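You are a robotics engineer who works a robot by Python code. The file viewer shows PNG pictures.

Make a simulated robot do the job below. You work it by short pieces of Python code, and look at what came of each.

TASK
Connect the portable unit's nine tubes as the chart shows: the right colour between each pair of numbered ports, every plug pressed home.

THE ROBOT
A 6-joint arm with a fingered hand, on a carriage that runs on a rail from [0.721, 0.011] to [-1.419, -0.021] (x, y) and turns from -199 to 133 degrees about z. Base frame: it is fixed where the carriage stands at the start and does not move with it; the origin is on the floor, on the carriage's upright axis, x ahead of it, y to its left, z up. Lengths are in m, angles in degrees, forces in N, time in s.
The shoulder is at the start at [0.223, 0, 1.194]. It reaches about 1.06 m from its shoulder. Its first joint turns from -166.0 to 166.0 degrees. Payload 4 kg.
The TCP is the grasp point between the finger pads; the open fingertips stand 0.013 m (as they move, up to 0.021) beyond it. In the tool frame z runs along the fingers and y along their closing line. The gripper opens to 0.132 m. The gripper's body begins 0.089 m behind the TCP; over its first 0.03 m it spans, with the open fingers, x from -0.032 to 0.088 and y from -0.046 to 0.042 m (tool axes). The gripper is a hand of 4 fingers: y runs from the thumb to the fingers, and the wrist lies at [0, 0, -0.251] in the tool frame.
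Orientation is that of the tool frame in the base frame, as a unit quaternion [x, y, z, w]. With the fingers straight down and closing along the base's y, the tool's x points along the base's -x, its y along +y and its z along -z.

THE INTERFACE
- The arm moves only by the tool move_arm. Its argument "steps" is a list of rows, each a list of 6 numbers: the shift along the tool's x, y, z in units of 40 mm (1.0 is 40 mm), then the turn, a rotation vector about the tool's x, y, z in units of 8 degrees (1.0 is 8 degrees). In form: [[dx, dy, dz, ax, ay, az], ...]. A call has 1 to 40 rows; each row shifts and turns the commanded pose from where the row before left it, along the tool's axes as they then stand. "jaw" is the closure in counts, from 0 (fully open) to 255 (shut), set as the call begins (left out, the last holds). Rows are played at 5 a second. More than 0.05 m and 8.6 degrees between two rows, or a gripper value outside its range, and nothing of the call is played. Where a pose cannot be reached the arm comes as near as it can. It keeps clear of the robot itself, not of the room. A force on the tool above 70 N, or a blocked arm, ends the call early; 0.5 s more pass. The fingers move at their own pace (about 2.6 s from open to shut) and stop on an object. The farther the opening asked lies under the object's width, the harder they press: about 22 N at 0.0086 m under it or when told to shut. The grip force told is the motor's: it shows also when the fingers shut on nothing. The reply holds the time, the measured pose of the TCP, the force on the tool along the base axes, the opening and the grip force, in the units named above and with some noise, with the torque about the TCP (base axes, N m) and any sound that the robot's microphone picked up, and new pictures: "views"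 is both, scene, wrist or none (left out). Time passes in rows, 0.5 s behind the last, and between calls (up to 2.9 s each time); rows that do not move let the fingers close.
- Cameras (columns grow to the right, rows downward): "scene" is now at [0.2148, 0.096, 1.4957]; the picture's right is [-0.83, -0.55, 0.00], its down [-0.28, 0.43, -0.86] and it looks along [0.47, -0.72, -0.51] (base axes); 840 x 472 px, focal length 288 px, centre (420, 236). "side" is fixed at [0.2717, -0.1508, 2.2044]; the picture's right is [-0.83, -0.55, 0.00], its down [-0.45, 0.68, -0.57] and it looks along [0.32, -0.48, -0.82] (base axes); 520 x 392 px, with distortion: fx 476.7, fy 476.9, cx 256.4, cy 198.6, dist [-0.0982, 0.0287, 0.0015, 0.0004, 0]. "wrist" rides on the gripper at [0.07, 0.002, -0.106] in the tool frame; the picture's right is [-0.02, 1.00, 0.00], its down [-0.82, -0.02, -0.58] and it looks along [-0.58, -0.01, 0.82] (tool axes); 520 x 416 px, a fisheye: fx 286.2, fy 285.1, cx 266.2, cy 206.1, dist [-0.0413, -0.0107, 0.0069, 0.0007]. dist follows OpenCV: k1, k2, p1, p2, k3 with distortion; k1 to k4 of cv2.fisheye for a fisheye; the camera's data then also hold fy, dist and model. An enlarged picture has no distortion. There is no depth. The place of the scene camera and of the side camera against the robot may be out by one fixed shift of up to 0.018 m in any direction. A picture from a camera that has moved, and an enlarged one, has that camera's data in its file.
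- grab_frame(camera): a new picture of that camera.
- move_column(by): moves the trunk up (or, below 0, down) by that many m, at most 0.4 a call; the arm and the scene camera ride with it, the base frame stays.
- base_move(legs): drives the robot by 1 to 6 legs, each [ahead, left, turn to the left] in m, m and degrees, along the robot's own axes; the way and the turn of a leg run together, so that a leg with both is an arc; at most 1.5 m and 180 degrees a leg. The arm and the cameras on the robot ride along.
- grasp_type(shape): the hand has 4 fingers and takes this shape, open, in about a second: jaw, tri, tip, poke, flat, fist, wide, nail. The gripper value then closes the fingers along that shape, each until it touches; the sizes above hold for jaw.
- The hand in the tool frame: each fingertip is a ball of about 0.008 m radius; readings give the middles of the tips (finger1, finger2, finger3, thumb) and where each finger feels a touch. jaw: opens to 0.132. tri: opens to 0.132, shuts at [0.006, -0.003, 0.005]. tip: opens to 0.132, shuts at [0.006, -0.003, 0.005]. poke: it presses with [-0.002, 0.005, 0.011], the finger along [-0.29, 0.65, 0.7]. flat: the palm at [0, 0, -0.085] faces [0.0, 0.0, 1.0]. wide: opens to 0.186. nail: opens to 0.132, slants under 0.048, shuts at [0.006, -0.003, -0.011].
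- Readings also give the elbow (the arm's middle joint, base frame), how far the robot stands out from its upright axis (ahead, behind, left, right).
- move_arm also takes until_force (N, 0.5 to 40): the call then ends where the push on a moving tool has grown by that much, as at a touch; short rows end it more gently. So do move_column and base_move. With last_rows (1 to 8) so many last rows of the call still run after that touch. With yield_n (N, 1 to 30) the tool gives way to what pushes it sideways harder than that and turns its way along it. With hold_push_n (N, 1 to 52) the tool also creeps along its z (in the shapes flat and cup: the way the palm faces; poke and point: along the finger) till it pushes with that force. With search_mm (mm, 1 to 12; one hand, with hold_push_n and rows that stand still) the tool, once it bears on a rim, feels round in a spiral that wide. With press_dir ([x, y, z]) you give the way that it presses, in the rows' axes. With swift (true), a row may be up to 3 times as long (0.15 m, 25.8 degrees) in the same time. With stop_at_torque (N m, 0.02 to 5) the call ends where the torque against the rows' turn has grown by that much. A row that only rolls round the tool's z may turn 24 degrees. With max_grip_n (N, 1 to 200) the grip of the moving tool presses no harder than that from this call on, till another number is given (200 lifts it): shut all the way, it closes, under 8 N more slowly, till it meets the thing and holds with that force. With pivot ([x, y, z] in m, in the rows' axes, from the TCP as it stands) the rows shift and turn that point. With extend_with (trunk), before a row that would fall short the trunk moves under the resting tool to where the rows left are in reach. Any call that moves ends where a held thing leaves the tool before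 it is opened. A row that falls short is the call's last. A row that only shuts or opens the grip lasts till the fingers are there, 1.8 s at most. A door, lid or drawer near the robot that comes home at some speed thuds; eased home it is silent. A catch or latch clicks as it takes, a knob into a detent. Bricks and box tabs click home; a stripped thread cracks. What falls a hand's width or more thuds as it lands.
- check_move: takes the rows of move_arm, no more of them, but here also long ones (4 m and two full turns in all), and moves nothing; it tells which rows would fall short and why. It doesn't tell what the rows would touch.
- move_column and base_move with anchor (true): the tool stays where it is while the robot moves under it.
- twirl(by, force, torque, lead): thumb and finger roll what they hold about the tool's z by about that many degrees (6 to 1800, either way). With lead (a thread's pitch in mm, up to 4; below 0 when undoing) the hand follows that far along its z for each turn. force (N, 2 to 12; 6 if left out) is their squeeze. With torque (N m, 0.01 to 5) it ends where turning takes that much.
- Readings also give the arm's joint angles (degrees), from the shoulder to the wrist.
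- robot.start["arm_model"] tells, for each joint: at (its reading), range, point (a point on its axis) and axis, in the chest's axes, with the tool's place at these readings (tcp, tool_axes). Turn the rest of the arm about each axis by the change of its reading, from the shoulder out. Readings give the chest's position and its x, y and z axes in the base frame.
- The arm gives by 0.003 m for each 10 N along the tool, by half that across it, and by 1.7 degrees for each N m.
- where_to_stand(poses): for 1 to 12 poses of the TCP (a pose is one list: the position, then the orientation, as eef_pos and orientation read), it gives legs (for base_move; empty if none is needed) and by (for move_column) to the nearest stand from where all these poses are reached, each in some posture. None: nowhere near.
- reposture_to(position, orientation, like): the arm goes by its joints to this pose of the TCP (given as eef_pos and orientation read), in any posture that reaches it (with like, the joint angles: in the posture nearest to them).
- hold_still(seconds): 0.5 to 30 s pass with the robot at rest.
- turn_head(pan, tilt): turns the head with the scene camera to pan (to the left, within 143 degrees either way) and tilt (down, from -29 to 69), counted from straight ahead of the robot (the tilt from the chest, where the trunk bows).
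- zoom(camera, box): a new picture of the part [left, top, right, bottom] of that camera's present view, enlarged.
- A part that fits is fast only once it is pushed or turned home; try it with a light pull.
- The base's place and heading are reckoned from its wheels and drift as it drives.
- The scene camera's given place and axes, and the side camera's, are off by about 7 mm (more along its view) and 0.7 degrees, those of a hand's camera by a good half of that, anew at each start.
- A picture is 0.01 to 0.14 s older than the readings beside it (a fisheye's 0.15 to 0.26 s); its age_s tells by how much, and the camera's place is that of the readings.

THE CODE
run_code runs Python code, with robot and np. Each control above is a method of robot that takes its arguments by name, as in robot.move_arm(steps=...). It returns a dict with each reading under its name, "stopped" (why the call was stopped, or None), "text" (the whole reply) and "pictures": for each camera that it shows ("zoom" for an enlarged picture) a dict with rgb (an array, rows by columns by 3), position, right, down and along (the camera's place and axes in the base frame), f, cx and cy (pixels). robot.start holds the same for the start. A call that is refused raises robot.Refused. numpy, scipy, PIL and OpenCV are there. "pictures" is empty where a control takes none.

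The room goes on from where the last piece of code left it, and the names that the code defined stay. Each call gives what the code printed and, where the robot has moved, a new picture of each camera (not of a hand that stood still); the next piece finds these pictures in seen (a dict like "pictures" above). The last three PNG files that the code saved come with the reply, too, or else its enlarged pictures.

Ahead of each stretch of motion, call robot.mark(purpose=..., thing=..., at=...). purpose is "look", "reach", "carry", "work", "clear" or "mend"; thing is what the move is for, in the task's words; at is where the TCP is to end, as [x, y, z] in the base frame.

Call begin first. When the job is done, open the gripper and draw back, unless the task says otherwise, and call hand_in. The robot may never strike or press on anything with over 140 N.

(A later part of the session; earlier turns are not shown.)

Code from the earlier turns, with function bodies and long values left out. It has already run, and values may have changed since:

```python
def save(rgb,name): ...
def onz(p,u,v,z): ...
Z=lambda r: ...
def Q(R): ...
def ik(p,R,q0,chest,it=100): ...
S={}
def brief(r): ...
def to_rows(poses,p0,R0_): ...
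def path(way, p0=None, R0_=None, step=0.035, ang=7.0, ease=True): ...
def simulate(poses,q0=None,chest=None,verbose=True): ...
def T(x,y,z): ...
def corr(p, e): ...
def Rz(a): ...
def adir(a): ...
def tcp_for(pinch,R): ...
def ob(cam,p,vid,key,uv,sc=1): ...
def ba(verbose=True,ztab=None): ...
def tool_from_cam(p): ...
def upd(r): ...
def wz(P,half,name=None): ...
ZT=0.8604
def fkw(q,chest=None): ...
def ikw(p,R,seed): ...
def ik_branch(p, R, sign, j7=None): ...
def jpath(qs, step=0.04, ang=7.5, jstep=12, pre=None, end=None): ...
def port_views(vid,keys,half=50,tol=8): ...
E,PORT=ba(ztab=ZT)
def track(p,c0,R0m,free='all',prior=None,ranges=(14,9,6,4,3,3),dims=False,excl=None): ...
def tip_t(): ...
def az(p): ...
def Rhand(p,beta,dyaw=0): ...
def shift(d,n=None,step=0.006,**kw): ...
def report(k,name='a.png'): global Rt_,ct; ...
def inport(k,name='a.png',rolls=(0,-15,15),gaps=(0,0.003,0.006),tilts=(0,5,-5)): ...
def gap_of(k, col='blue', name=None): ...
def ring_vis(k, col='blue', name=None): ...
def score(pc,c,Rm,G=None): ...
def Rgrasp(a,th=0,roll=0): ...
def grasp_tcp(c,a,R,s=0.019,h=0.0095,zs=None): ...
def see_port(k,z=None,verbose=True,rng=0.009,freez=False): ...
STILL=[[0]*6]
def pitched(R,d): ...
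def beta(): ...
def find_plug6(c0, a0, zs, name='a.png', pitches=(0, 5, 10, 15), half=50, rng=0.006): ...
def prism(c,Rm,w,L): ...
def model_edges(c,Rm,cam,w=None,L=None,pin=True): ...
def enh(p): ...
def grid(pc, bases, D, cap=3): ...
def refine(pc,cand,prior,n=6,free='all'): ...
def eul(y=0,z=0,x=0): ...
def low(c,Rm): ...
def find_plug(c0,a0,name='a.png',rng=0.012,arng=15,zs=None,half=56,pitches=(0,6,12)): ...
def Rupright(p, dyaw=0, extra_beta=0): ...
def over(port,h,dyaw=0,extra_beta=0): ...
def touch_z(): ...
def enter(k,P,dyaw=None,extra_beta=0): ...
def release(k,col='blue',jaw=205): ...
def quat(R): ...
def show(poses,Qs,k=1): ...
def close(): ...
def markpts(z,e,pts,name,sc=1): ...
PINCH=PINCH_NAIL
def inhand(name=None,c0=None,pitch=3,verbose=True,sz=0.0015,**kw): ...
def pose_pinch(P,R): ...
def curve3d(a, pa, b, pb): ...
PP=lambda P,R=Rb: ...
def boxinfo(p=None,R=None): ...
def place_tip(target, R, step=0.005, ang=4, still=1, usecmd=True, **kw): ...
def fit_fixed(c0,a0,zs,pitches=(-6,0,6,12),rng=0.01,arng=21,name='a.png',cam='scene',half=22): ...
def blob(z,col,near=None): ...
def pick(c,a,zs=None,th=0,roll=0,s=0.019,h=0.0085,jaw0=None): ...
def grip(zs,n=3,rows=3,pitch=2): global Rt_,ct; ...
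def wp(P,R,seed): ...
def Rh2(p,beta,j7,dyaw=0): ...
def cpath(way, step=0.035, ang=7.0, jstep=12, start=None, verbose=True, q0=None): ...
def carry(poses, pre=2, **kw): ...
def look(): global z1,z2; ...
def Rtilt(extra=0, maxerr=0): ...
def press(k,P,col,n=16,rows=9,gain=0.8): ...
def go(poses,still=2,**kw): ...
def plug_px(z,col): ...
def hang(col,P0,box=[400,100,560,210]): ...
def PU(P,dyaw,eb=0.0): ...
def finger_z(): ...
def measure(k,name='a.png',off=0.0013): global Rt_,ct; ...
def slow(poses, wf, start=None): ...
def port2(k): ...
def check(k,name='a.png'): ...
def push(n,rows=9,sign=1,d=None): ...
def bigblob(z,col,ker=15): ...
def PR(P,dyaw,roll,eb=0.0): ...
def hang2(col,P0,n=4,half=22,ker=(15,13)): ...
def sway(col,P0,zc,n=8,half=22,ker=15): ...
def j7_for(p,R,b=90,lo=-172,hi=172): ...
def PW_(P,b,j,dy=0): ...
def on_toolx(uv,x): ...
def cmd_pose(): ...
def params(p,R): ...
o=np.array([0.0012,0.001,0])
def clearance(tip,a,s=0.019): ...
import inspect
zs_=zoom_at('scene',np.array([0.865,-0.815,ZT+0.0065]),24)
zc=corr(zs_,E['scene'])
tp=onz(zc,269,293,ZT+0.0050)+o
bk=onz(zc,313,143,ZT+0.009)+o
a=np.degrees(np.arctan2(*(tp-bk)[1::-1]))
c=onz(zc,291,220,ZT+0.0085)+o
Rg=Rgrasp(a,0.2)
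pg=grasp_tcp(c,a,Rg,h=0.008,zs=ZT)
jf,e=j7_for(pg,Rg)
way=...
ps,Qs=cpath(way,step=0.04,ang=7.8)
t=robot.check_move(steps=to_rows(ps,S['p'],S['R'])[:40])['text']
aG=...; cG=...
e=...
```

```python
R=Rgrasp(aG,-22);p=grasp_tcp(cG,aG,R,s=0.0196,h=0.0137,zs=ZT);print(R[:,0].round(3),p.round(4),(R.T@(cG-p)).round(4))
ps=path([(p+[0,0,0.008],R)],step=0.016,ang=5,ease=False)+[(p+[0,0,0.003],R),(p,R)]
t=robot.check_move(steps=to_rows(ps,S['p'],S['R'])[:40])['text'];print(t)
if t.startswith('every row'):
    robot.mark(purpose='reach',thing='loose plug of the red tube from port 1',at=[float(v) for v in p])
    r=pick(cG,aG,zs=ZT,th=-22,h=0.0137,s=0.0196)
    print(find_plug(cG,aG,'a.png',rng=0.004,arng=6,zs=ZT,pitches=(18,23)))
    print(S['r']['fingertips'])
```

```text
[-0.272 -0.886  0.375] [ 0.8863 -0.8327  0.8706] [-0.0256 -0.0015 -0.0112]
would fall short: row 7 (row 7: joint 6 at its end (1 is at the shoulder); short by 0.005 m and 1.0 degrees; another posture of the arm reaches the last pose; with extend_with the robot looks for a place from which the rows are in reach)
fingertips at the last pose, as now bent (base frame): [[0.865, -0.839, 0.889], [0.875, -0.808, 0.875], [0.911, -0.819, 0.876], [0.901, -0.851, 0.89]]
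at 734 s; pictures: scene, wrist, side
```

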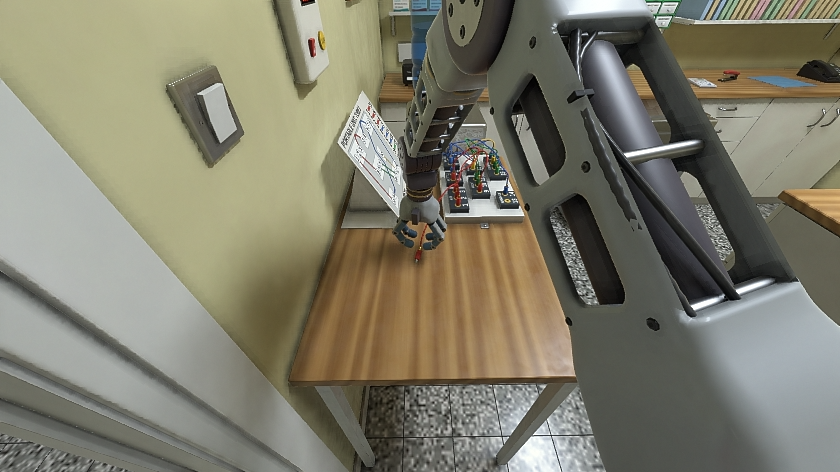

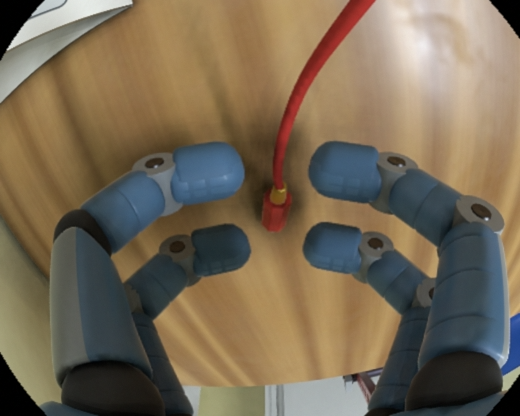

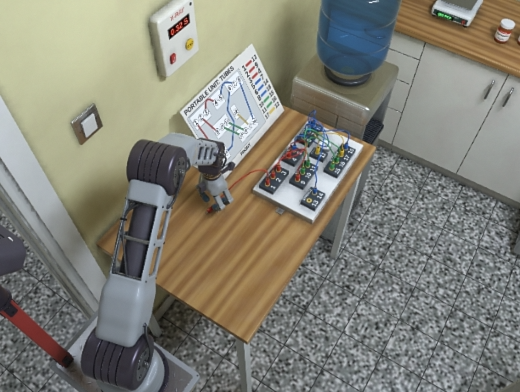

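```python
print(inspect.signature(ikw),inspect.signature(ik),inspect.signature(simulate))
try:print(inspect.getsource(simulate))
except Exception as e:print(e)
for th in (-22,-18):
  for roll in (-10,-6,-3,0,3,6,10):
    R=Rgrasp(aG,th,roll);p=grasp_tcp(cG,aG,R,s=0.0196,h=0.0137,zs=ZT)
    ps=path([(p+[0,0,0.008],R)],step=0.016,ang=5,ease=False)+[(p+[0,0,0.003],R),(p,R)]
    t=robot.check_move(steps=to_rows(ps,S['p'],S['R'])[:40])['text']
    print(th,roll,np.round(params(p,R),1),t[:60].replace('\n',' '));simulate(ps)
```

```text
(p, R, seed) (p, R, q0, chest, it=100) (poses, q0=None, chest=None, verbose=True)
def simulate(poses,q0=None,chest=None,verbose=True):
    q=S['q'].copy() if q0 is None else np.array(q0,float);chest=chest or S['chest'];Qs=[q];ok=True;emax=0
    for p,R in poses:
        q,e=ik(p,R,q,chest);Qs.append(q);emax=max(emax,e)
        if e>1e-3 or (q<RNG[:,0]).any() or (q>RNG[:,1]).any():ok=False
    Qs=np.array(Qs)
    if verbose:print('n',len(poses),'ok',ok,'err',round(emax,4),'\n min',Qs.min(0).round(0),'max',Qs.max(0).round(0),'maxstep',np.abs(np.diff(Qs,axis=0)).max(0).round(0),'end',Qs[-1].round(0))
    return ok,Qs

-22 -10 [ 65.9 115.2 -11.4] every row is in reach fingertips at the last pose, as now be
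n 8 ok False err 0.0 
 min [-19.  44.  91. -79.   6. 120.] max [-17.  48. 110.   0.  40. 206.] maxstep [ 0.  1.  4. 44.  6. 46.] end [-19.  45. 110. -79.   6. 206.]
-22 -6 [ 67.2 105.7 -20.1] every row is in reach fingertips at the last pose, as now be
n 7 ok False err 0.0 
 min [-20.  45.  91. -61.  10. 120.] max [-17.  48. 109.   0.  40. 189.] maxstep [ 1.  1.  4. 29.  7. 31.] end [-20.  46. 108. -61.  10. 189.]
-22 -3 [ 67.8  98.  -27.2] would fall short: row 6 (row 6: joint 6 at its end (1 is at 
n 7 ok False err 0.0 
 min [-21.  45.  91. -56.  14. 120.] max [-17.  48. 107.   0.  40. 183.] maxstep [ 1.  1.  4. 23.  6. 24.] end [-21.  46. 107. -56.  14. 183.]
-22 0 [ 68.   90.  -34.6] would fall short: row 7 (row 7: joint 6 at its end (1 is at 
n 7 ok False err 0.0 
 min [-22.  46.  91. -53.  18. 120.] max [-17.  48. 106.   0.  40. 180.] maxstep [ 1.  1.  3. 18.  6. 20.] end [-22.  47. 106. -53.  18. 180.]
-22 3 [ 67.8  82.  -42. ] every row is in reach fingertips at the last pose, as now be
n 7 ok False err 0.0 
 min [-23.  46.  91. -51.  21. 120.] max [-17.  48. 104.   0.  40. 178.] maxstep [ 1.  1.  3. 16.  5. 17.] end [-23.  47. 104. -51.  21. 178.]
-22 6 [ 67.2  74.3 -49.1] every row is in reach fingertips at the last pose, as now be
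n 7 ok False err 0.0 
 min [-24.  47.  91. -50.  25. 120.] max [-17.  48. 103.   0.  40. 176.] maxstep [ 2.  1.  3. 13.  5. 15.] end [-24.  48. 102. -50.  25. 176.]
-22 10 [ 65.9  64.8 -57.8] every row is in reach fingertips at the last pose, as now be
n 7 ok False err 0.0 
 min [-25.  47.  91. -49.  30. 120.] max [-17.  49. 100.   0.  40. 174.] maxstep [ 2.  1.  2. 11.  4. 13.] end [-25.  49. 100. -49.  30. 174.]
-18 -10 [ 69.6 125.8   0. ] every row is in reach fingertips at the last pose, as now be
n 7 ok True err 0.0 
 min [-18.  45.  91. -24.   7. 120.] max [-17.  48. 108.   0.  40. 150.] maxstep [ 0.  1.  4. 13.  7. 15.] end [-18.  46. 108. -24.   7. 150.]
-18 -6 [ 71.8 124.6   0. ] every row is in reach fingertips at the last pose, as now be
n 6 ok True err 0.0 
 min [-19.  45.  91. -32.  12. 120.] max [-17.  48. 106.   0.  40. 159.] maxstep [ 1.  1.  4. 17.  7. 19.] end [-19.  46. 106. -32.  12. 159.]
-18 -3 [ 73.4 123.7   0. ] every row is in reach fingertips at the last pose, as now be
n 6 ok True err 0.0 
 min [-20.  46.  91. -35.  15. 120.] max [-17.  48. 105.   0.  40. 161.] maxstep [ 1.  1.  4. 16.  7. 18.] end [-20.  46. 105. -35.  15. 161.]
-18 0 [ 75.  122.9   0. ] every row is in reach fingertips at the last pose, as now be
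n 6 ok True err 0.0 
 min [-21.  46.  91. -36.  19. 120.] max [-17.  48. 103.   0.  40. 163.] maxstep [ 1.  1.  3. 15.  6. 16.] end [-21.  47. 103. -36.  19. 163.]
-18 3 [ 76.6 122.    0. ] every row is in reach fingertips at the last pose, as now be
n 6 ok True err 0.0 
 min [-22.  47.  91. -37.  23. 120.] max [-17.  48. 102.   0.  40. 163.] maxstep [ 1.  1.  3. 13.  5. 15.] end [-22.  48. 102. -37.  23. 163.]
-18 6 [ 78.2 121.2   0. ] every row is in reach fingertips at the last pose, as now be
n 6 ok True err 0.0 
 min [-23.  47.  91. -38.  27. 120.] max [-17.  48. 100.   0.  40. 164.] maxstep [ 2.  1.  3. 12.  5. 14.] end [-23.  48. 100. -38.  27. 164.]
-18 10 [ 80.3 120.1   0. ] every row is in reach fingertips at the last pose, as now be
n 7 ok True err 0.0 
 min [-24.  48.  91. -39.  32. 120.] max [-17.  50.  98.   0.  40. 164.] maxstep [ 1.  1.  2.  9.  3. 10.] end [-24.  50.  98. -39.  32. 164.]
at 734 s; pictures: scene, wrist, side
```

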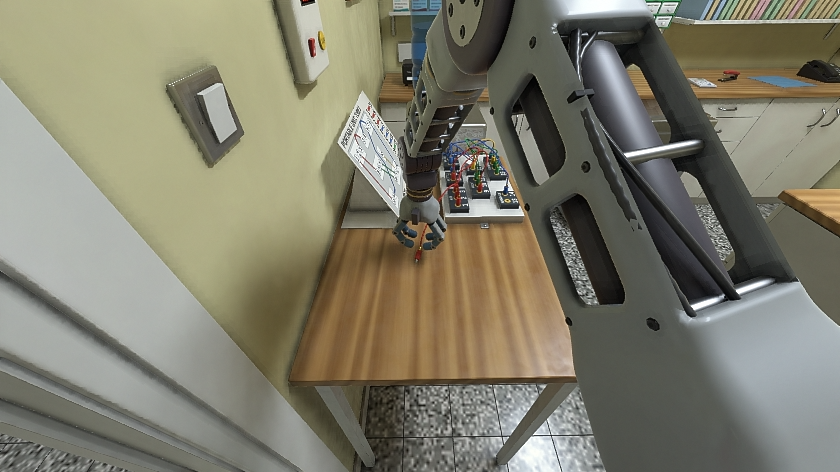

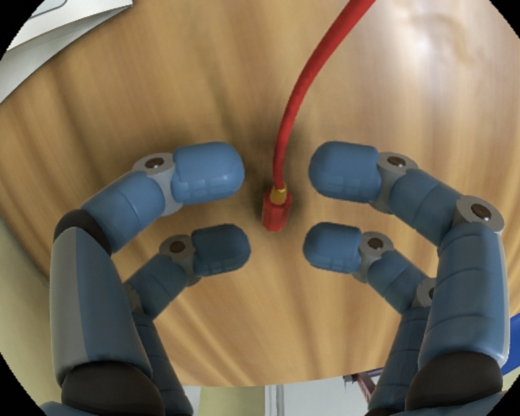

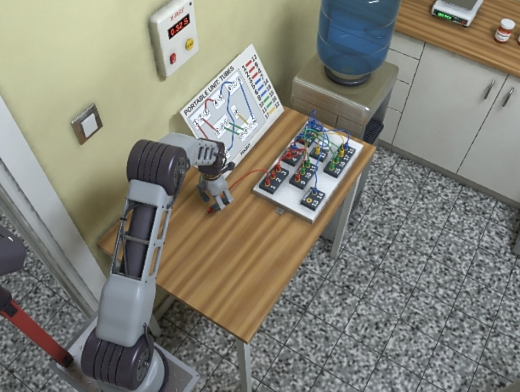

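```python
R=Rgrasp(aG,-18.5);p=grasp_tcp(cG,aG,R,s=0.0196,h=0.0140,zs=ZT);print(R[:,0].round(3),p.round(4),(R.T@(cG-p)).round(4))
ps=path([(p+[0,0,0.008],R)],step=0.016,ang=5,ease=False)+[(p+[0,0,0.003],R),(p,R)]
t=robot.check_move(steps=to_rows(ps,S['p'],S['R'])[:40])['text'];print(t)
if t.startswith('every row'):
    robot.mark(purpose='reach',thing='loose plug of the red tube from port 1',at=[float(v) for v in p])
    r=pick(cG,aG,zs=ZT,th=-18.5,h=0.0140,s=0.0196)
    print(find_plug(cG,aG,'a.png',rng=0.004,arng=6,zs=ZT,pitches=(18,23)))
    print(S['r']['fingertips'])
```

```text
[-0.279 -0.906  0.317] [ 0.8864 -0.8325  0.8697] [-0.0257 -0.0015 -0.0105]
every row is in reach
fingertips at the last pose, as now bent (base frame): [[0.865, -0.84, 0.888], [0.875, -0.808, 0.875], [0.911, -0.819, 0.876], [0.901, -0.852, 0.888]]
t 736.0 p [0.8869, -0.8315, 0.8709] F [-0.5, 0.3, 0.6] M [0.01, 0.01, 0.01] w 0.0217 gf 0.2 q [-21.5, 46.7, 0.0, 103.7, -38.6, 19.0, 164.6] stopped None
  miss mm [-0.4  0.9  0.7] deg [-0.03  0.17  0.2 ]
pinch height 0.0147 plug in tool [-0.0252 -0.0023 -0.0096] None
plug at [ 0.896  -0.8071  0.8714] a 73.1 pin down 22.9 score 664 med 0.21 in tool [-0.0247 -0.0025 -0.0094]
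(array([ 0.896 , -0.8071,  0.8714]), np.float64(73.06582512323706))
[[0.0187, 0.0185, -0.0107], [-0.0172, 0.0184, -0.0097], [-0.0179, -0.0193, -0.0112], [0.0183, -0.0187, -0.0113]]
at 736 s; pictures: scene, wrist, side, a.png
```

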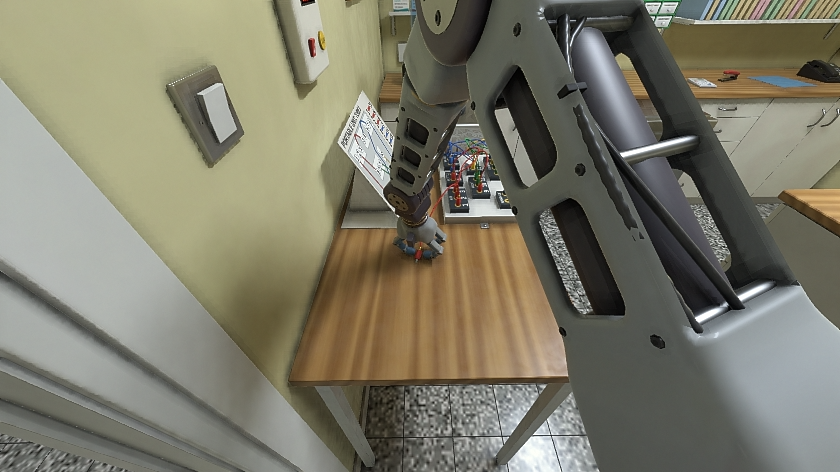

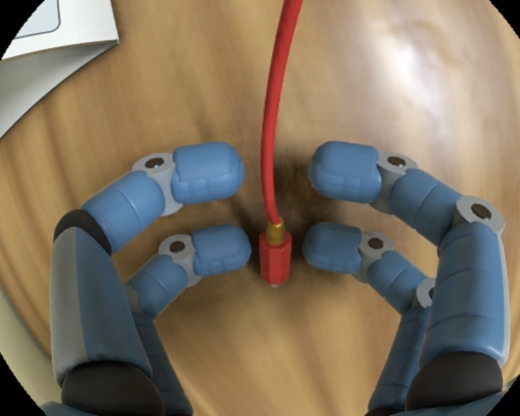

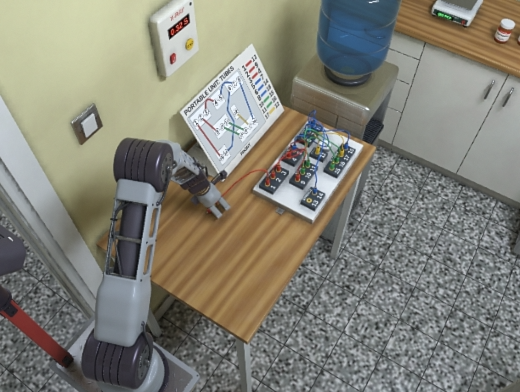

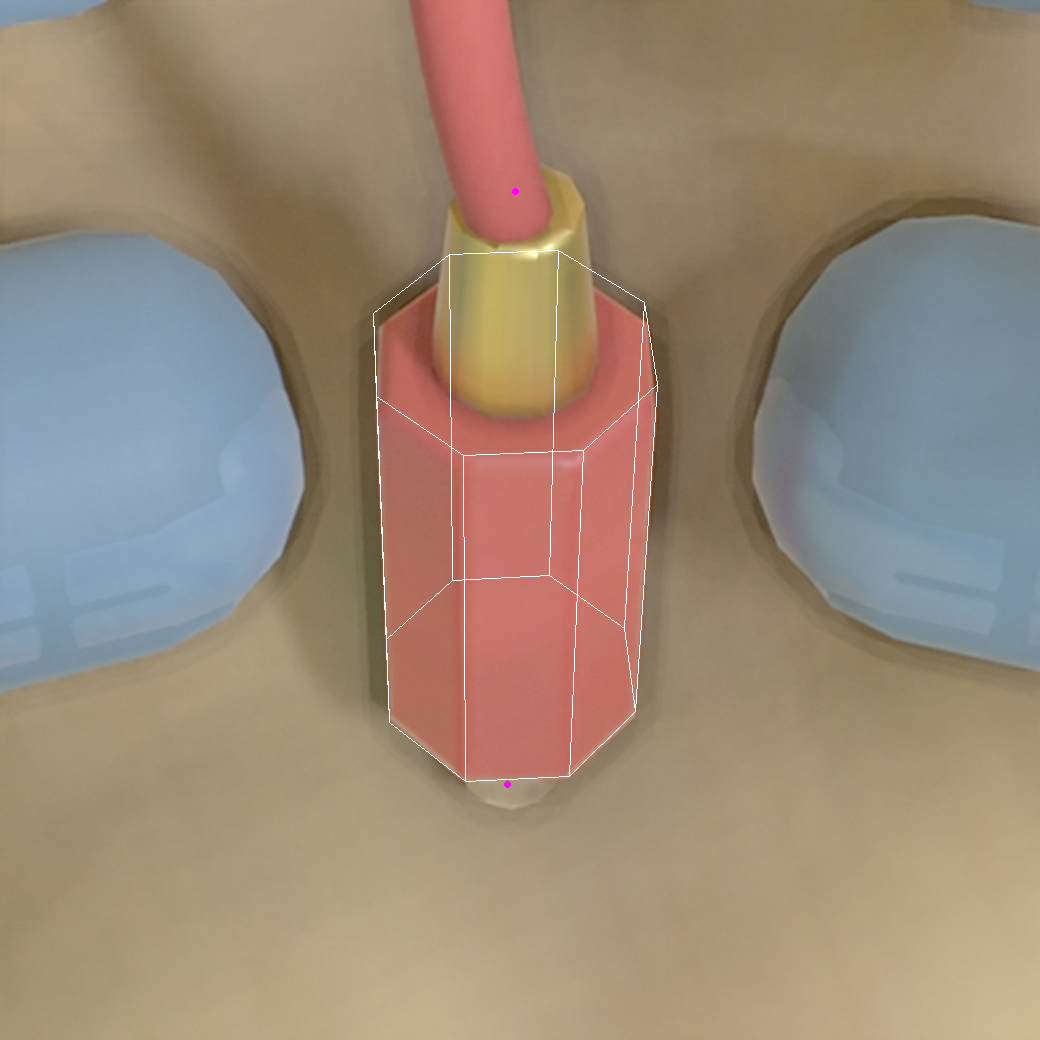

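```python
r=upd(robot.move_arm(steps=STILL*5,jaw=255,max_grip_n=5));brief(r);print(r['fingertips'],r.get('touch'))
ct,Rt_=inhand('a.png',pitch=4);print('touch z',touch_z())
print(params(S['p'],S['R']),T(*PINCH))
```

```text
t 738.3 p [0.8869, -0.8317, 0.8712] F [-0.1, 0.4, 0.1] M [0.03, 0.02, 0.02] w 0.0025 gf 5.6 q [-21.5, 46.6, 0.0, 103.6, -38.6, 19.0, 164.6] stopped None
[[0.0178, 0.0064, -0.0099], [-0.0178, 0.0136, -0.0106], [-0.0183, -0.0119, -0.0105], [0.0191, -0.0076, -0.0099]] [None, [-0.0179, 0.0065, -0.0109], [-0.0192, -0.006, -0.0109], None]
in hand: centre [-0.0287 -0.0019 -0.0087] pitch 2.0 side -2.1 roll 0.3 tip [-0.0512 -0.0027 -0.008 ] score 683 med 0.3
touch z -0.011215
(np.float64(74.55790097739512), np.float64(122.49428153743247), 0) [ 0.8933 -0.8125  0.8754]
at 738 s; pictures: scene, wrist, side, a.png
```

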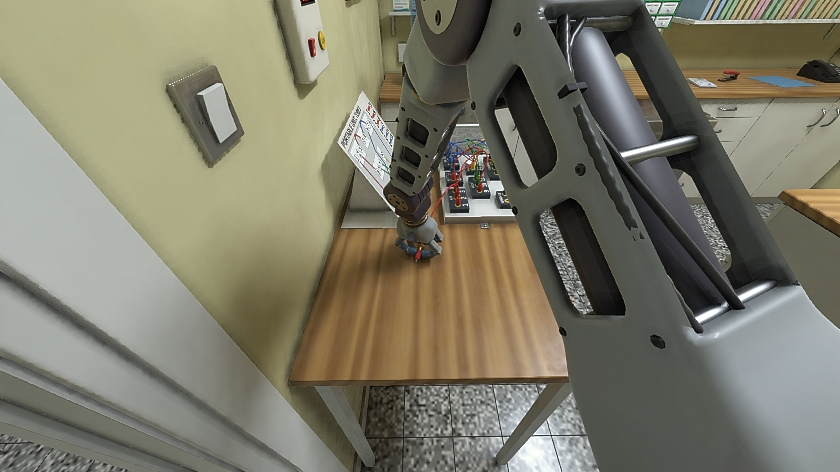

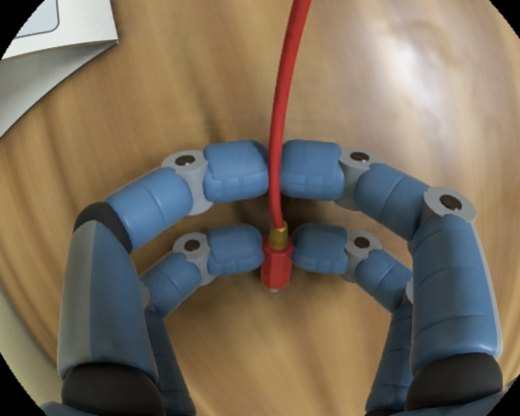

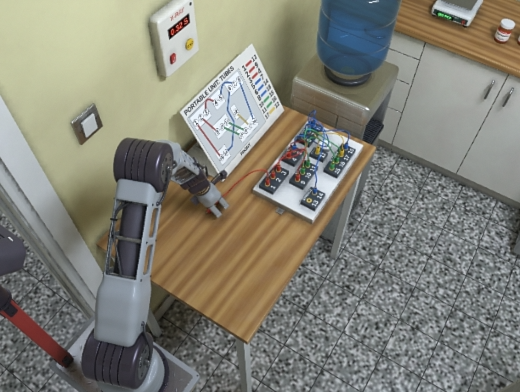

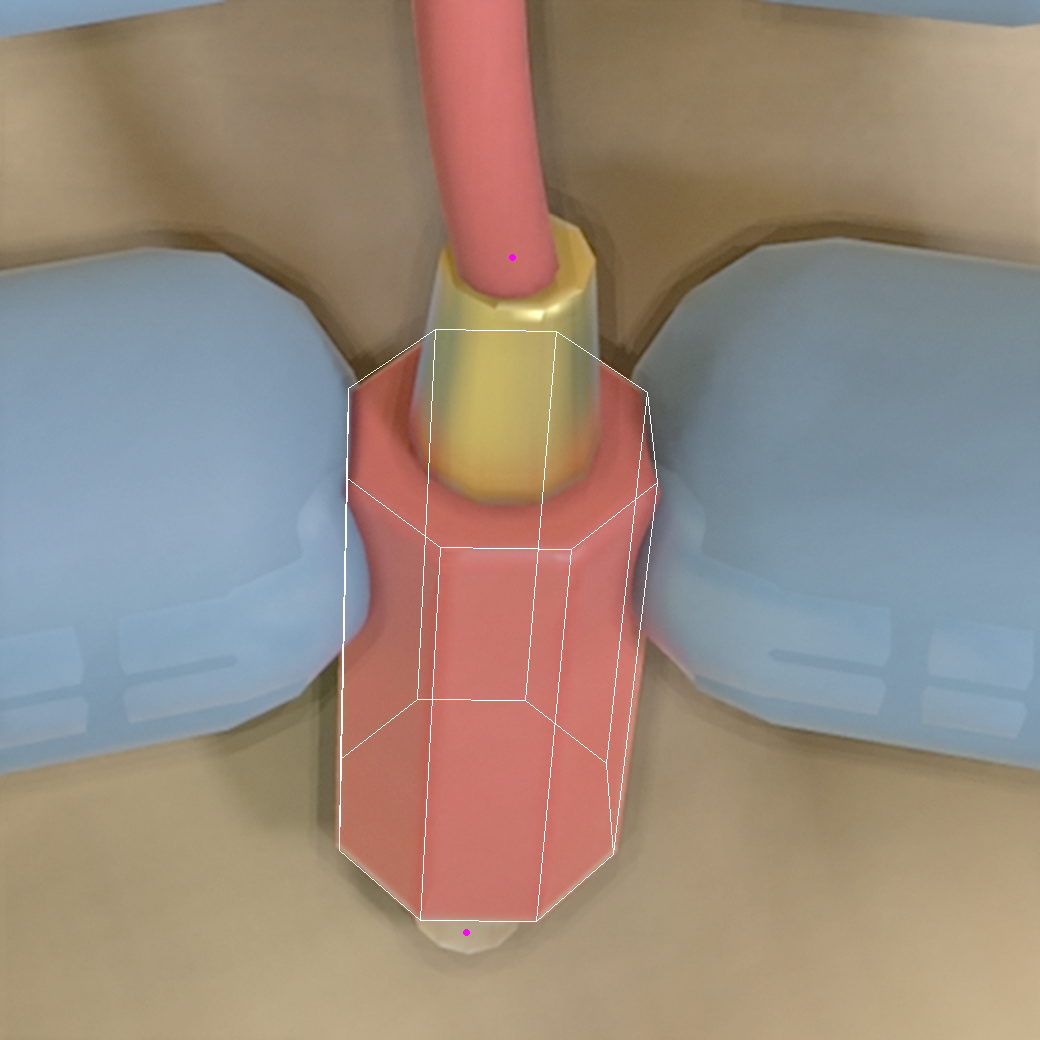

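```python
k=13;RI=Rupright(PORT[k],22,1.5);pI=PORT[k]+[0.0005,0,0.012]-RI@tip_t()
print('final pinch',pI+RI@PINCH,params(pI,RI))
way=[PW_([0.885,-0.812,0.905],76,120,0),
 PW_([0.845,-0.812,0.94],62,111,0),
 PW_([0.785,-0.822,0.968],45,102,0),
 PW_([0.715,-0.858,0.988],26,94,8),
 PW_([0.658,-0.92,0.99],11,90,16),
 PR([0.633,-0.972,0.977],21,0,3),
 (pI+[0,0.002,0.007],RI)]
ps,Qs=cpath(way,step=0.03,ang=7.0)
for (p,R),q in zip(ps,Qs):
    P_=p+R@PINCH;print(P_.round(3),(p+R@tip_t()).round(3),'dist',round(np.linalg.norm(P_+0.015*R[:,0]-(PORT[1]+[0,0,0.035])),3),np.round(q,0))
print(robot.check_move(steps=to_rows(ps,S['p'],S['R'])[:40])['text'])
```

```text
final pinch [ 0.6262 -0.9954  0.9539] (np.float64(3.473568633727819), np.float64(87.86888590335295), np.float64(21.619404180197876))
n 18 ok True err 0.0 
 min [-22.  33. 102. -39. -71.  96.] max [ 16.  59. 130.   0.  19. 165.] maxstep [ 4.  4.  6. 17.  9. 19.] end [ 16.  59. 102. -33. -71.  98.]
[ 0.892 -0.812  0.88 ] [ 0.902 -0.783  0.867] dist 0.195 [-21.  46. 104. -32.  18. 157.]
[ 0.89  -0.812  0.891] [ 0.899 -0.782  0.88 ] dist 0.19 [-18.  45. 104. -15.  18. 138.]
[ 0.881 -0.812  0.912] [ 0.89  -0.781  0.902] dist 0.181 [-16.  42. 105.   0.  19. 119.]
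[ 0.865 -0.812  0.928] [ 0.872 -0.782  0.915] dist 0.172 [-15.  39. 110.   0.  11. 115.]
[ 0.849 -0.812  0.938] [ 0.856 -0.784  0.921] dist 0.165 [-13.  36. 115.   0.   1. 112.]
[ 0.828 -0.813  0.949] [ 0.835 -0.787  0.93 ] dist 0.157 [-11.  34. 120.  -0.  -7. 108.]
[ 0.806 -0.817  0.96 ] [ 0.812 -0.793  0.937] dist 0.151 [ -9.  33. 124.  -0. -16. 105.]
[ 0.783 -0.822  0.969] [ 0.788 -0.801  0.943] dist 0.146 [ -7.  33. 127.  -0. -26. 102.]
[ 0.761 -0.831  0.977] [ 0.765 -0.812  0.949] dist 0.143 [ -4.  33. 129.  -3. -34. 100.]
[ 0.74  -0.842  0.983] [ 0.743 -0.826  0.954] dist 0.141 [ -1.  35. 130.  -8. -42.  99.]
[ 0.718 -0.856  0.988] [ 0.72  -0.843  0.957] dist 0.14 [  3.  37. 130. -14. -50.  98.]
[ 0.696 -0.874  0.989] [ 0.697 -0.865  0.957] dist 0.139 [  7.  40. 128. -18. -58.  96.]
[ 0.676 -0.896  0.99 ] [ 0.676 -0.89   0.957] dist 0.141 [ 10.  44. 124. -22. -63.  96.]
[ 0.658 -0.92   0.99 ] [ 0.659 -0.916  0.957] dist 0.144 [ 12.  48. 120. -26. -67.  96.]
[ 0.644 -0.945  0.986] [ 0.644 -0.944  0.952] dist 0.147 [ 14.  51. 114. -30. -69.  96.]
[ 0.633 -0.971  0.977] [ 0.633 -0.971  0.944] dist 0.152 [ 15.  55. 108. -32. -70.  97.]
[ 0.628 -0.987  0.967] [ 0.628 -0.988  0.933] dist 0.155 [ 16.  58. 104. -33. -71.  98.]
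[ 0.626 -0.993  0.961] [ 0.626 -0.994  0.928] dist 0.156 [ 16.  59. 102. -33. -71.  98.]
every row is in reach
fingertips at the last pose, as now bent (base frame): [[0.622, -0.998, 0.997], [0.613, -0.997, 0.962], [0.637, -0.99, 0.961], [0.635, -0.994, 0.998]]
at 738 s; pictures: scene, wrist, side
```

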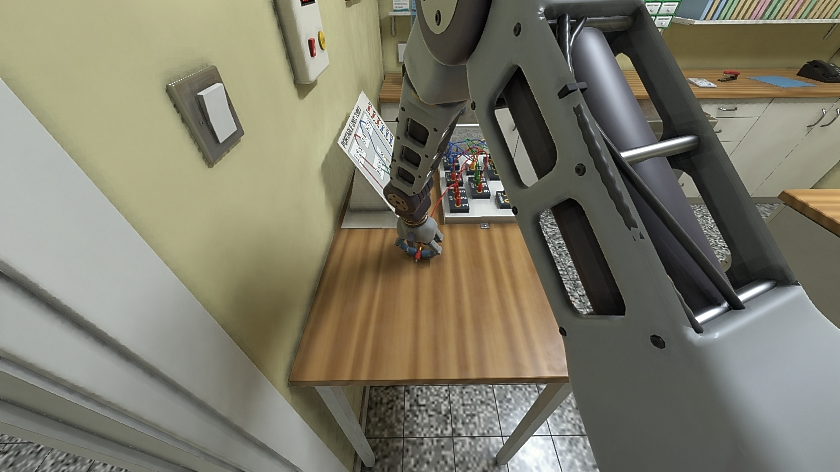

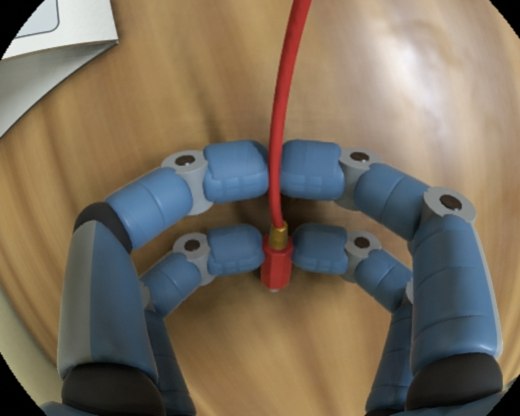

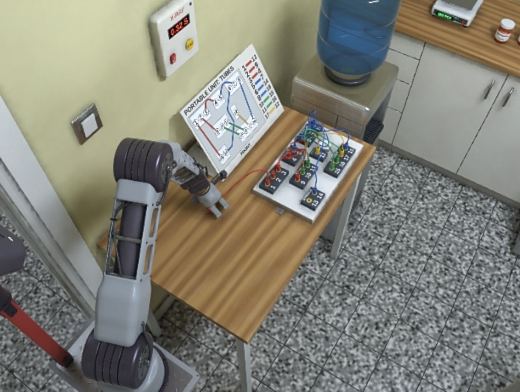

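```python
way=[PW_([0.885,-0.812,0.905],76,120,0),
 PW_([0.845,-0.813,0.935],62,111,0),
 PW_([0.785,-0.824,0.957],45,102,0),
 PW_([0.715,-0.86,0.971],26,94,8),
 PW_([0.658,-0.92,0.974],12,90,16),
 PR([0.633,-0.972,0.969],21,0,3),
 (pI+[0,0.002,0.007],RI)]
ps,Qs=cpath(way,step=0.03,ang=7.0)
t=robot.check_move(steps=to_rows(ps,S['p'],S['R'])[:40])['text'];print(t)
if t.startswith('every row'):
    robot.mark(purpose='carry',thing='red plug to port 13',at=[float(v) for v in ps[-1][0]])
    r=carry(ps,pre=2,jaw=255,max_grip_n=18)
    if not r['stopped']:P=measure(13,off=0.0024)
    z1=Z(robot.zoom(camera='scene',box=[400,130,580,250]));save(z1['rgb'],'b.png')
    z2=Z(robot.zoom(camera='side',box=[240,115,385,240]));save(z2['rgb'],'c.png')
```

```text
n 17 ok True err 0.0 
 min [-22.  34. 102. -39. -71.  95.] max [ 16.  59. 129.   0.  19. 165.] maxstep [ 4.  4.  6. 18. 10. 20.] end [ 16.  59. 102. -33. -71.  98.]
every row is in reach
fingertips at the last pose, as now bent (base frame): [[0.621, -0.998, 0.997], [0.613, -0.997, 0.961], [0.637, -0.99, 0.961], [0.635, -0.994, 0.998]]
cmd-meas mm [0. 0. 0.]
t 742.8 p [0.629, -1.0043, 0.9771] F [-0.2, 1.0, -0.4] M [0.0, -0.04, 0.03] w 0.0 gf 18.0 q [15.7, 59.4, 0.0, 102.0, -33.3, -71.0, 98.4] stopped None
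  miss mm [-0.3  0.8 -0.9] touch [None, [-0.0178, 0.0066, -0.0111], [-0.0188, -0.0055, -0.0104], None] heard None
finger z -0.0109 touch z -0.0107 prior -0.0091
in hand: centre [-0.0285 -0.0016 -0.009 ] pitch 7.1 side -1.8 roll 0.2 tip [-0.0508 -0.0023 -0.0062] score 637 med 0.28
port 13 [ 0.6281 -0.9944  0.9085] off mm [2.1 2.  0. ] ring d 18.16 n 400 by size [2.  2.8 1.2]
tip-port mm [-1.4 -1.1 18.3] axis [ 0.023 -0.064 -0.998] beta 3.2
at 743 s; pictures: scene, wrist, side, a.png, b.png, c.png
```

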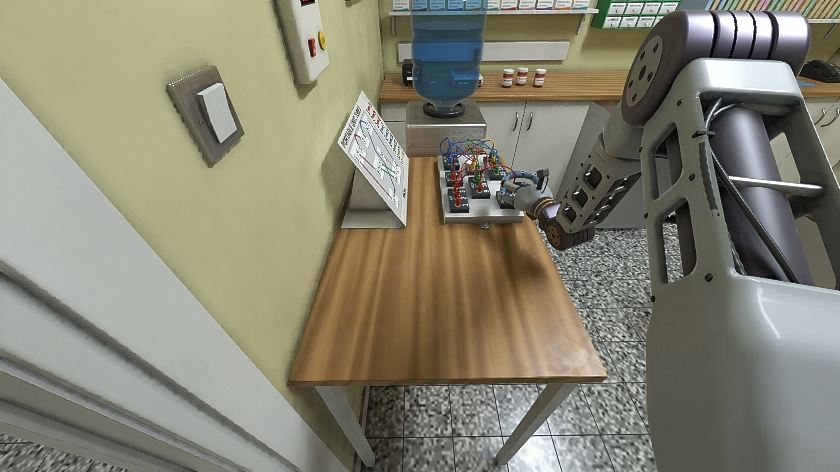

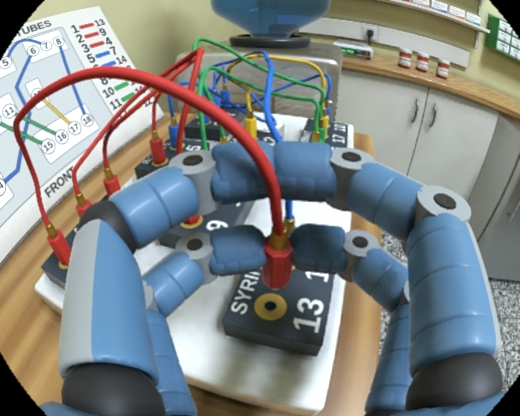

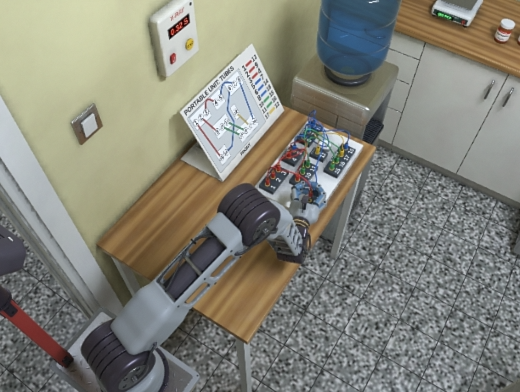

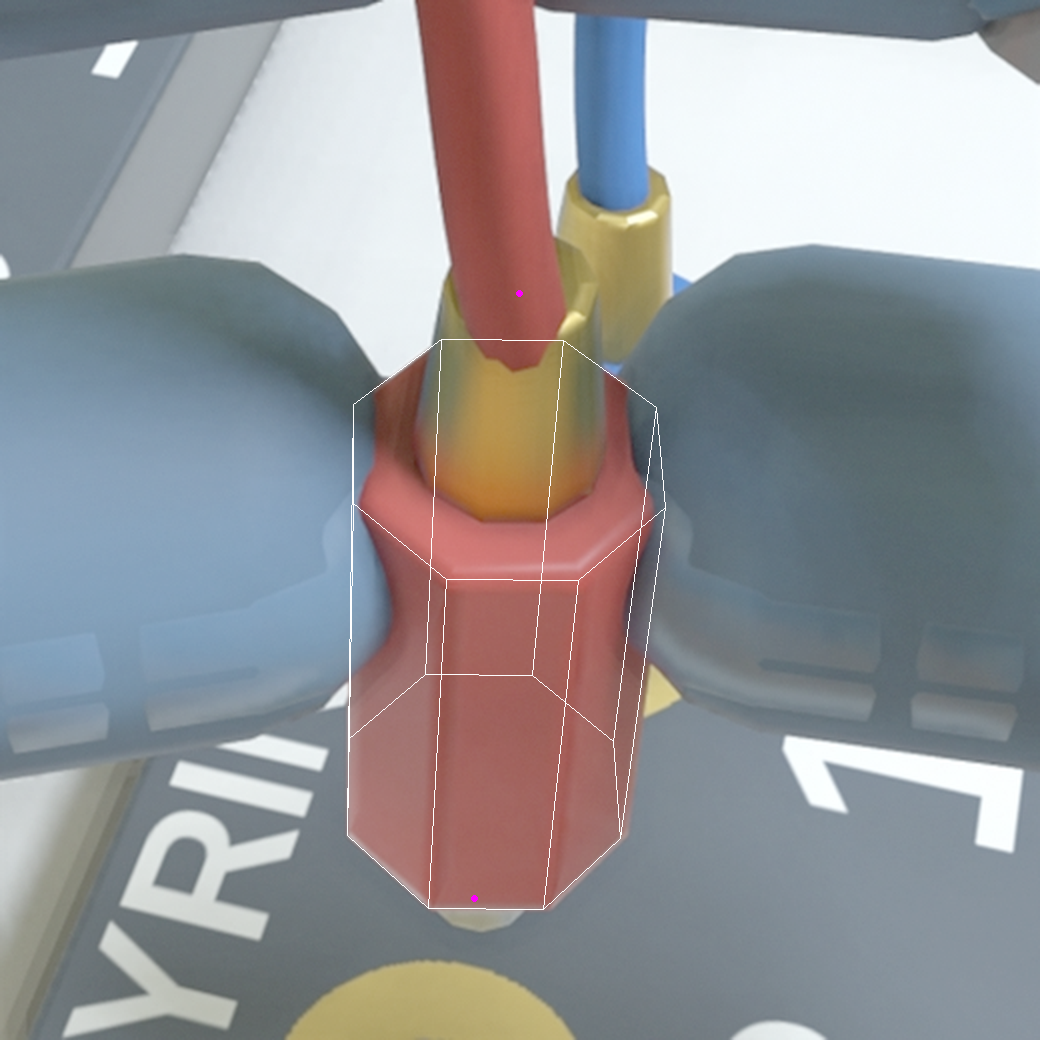

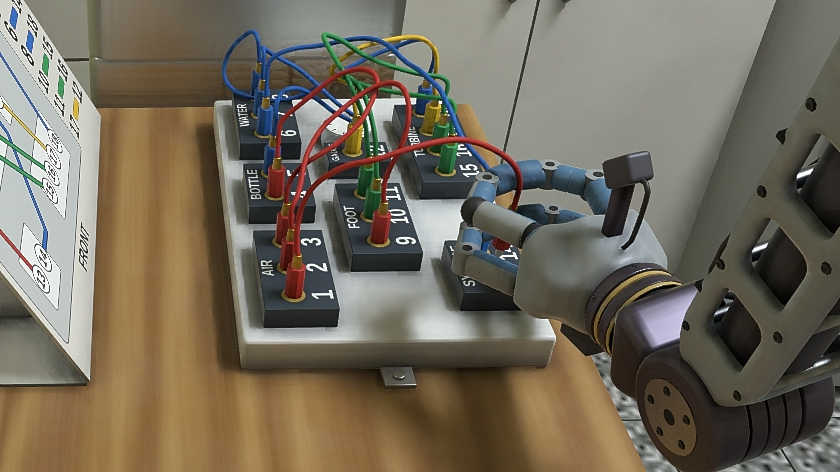

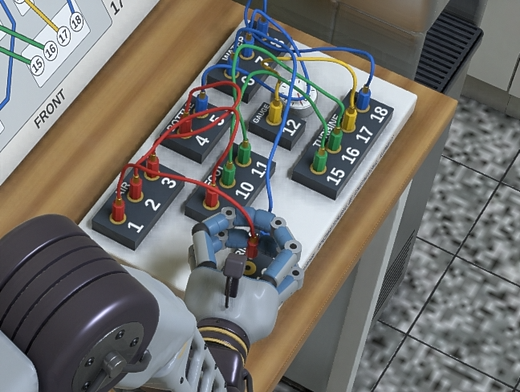

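```python
robot.mark(purpose='carry',thing='red plug to port 13',at=[float(v) for v in S['p']+(P+[0,0,0.002]-T(*tip_t()))])
r=place_tip(P+[0,0,0.0025],Rtilt(0.5),step=0.008,still=2)
P=check(13)
```

```text
t 743.7 p [0.6295, -1.007, 0.96] F [-0.8, 0.3, -0.7] M [0.01, -0.01, -0.01] w 0.0 gf 18.3 q [15.5, 59.4, 0.0, 101.4, -34.0, -66.3, 98.8] stopped None
  miss mm [-2.   0.  -0.1] deg [-0.08  0.   -0.01]
port 13 [ 0.6273 -0.994   0.9085] off mm [1.3 2.4 0. ] ring d 18.03 n 326 by size [1.3 2.5 0.2]
tip-port mm [-1.2 -0.4  2.3] ahead 0.1 left -1.3 axis [-0.003  0.007 -1.   ] beta 7.5
at 744 s; pictures: scene, wrist, side, a.png
```

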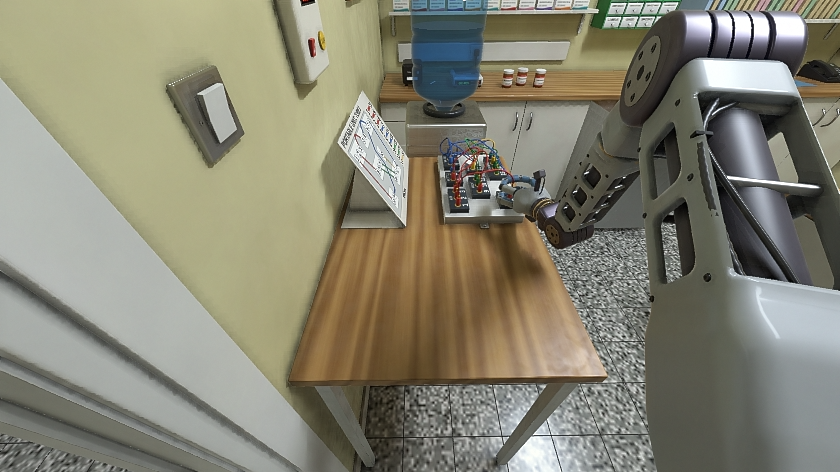

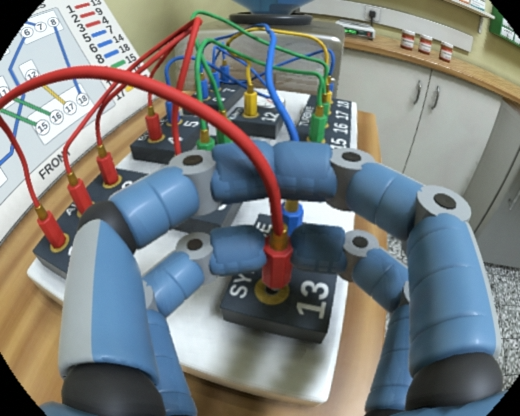

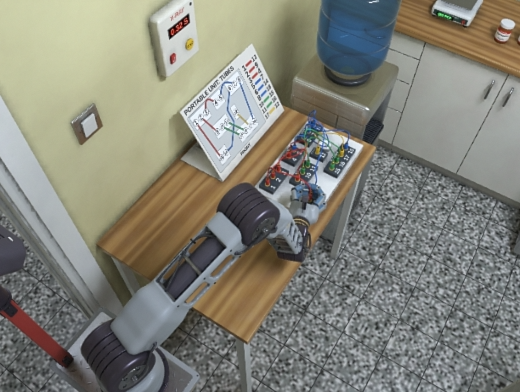

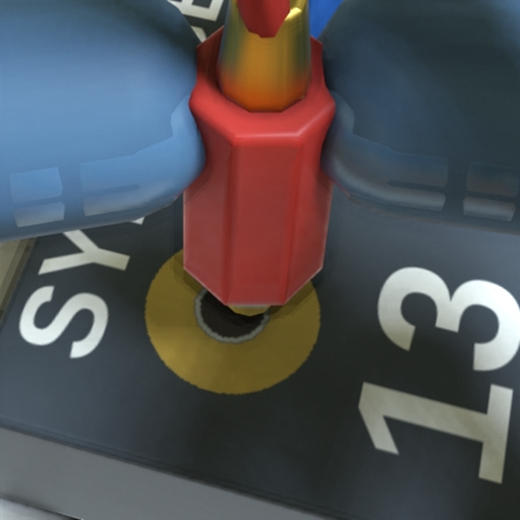

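```python
print('cmd-meas',((cmd_pose()-S['p'])*1000).round(1))
r=shift([0.0016,0.0004,0],n=1,extra=STILL*2)
P=check(13)
```

```text
cmd-meas [0. 0. 0.]
t 744.4 p [0.6313, -1.0069, 0.9621] F [-0.5, -0.6, 0.2] M [-0.01, 0.01, -0.01] w 0.0 gf 18.3 q [15.3, 59.2, 0.0, 101.6, -33.7, -66.3, 98.7] stopped None
  moved mm [2.1 0.  1.9] asked [1.6 0.4 0. ]
port 13 [ 0.628  -0.9952  0.9085] off mm [2.  1.2 0. ] ring d 18.26 n 316 by size [1.8 2.2 1.8]
tip-port mm [0.4 0.1 3. ] ahead -0.0 left 0.4 axis [-0.001  0.006 -1.   ] beta 7.5
at 744 s; pictures: scene, wrist, side, a.png
```

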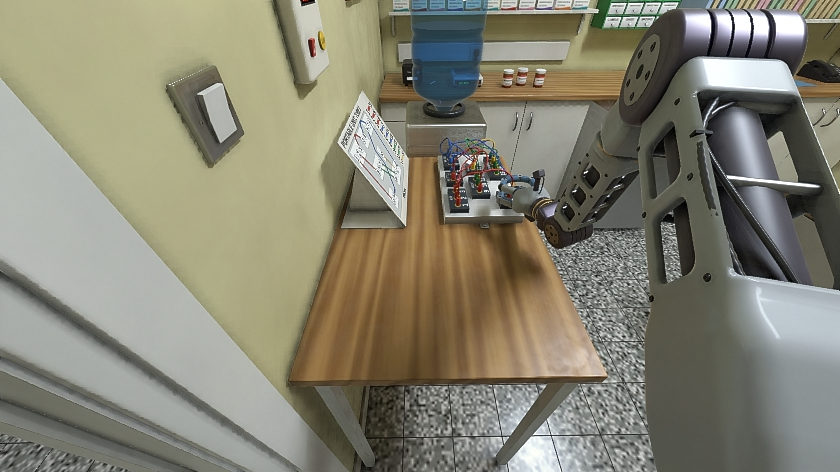

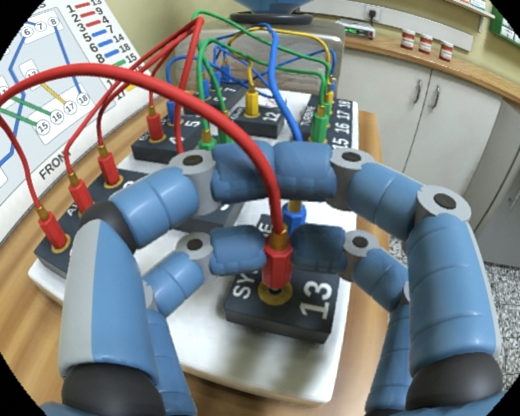

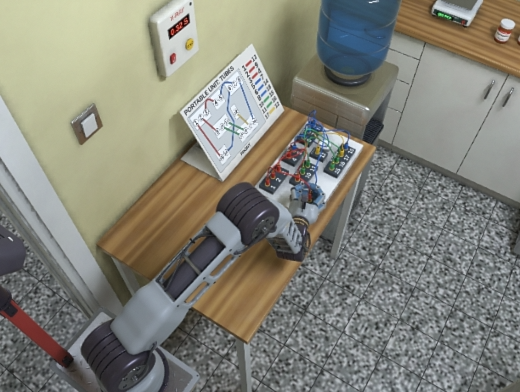

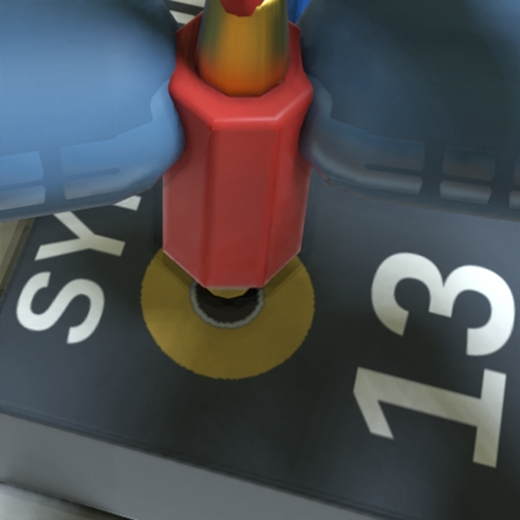

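```python
r=press(13,P,'red',gain=0.4)
print(r.get('heard'))
```

```text
t 745.7 p [0.6324, -1.0071, 0.9496] F [0.4, -0.6, -1.1] M [-0.03, -0.03, 0.02] w 0.0 gf 18.4 q [15.3, 60.9, 0.0, 100.6, -33.5, -67.1, 98.2] stopped stopped in row 4: the held thing left the tool; the commanded pose is now the measured one
  mean [0.01, 0.14, 3.05] heard None
tip-port mm [  0.7  -1.5 -10.8] [None, [-0.0181, 0.0066, -0.012], [-0.0185, -0.0064, -0.0114], None]
None
at 746 s; pictures: scene, wrist, side, b.png
```

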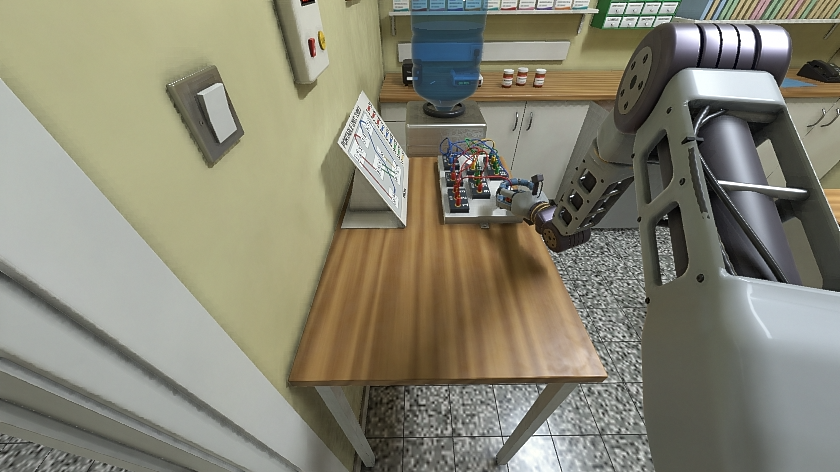

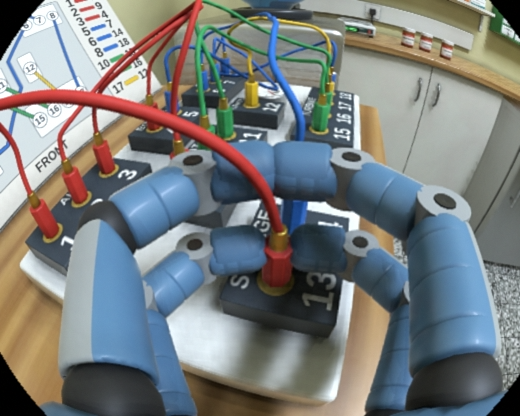

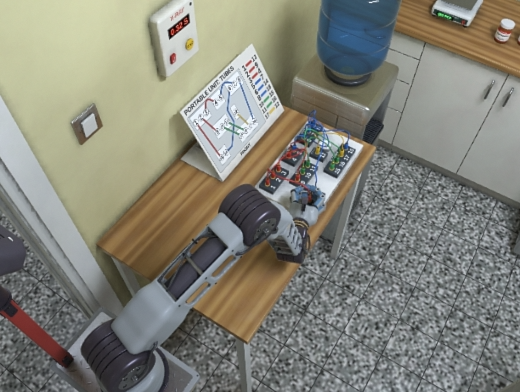

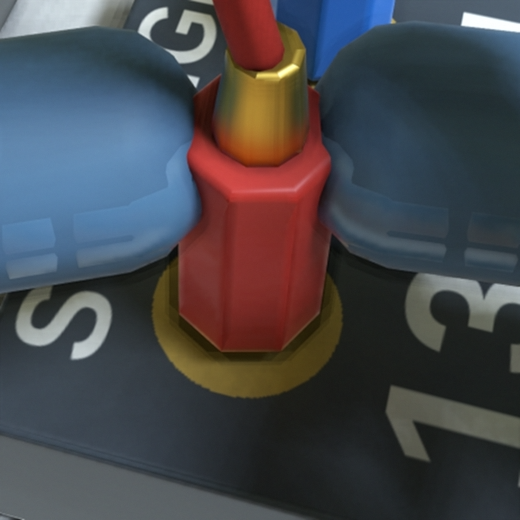

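```python
r=press(13,P,'red',rows=7,gain=0.3)
print(r.get('heard'))
```

```text
t 747.4 p [0.6308, -1.0077, 0.9441] F [1.9, 1.0, 13.9] M [0.17, 0.04, 0.02] w 0.0 gf 17.9 q [15.2, 61.7, 0.0, 100.0, -33.4, -67.5, 97.9] stopped None
  mean [1.01, 0.08, 12.89] heard snap
tip-port mm [ -0.3  -3.3 -15.8] [None, [-0.018, 0.0075, -0.0121], [-0.0187, -0.0058, -0.0118], None]
snap
at 747 s; pictures: scene, wrist, side, b.png
```

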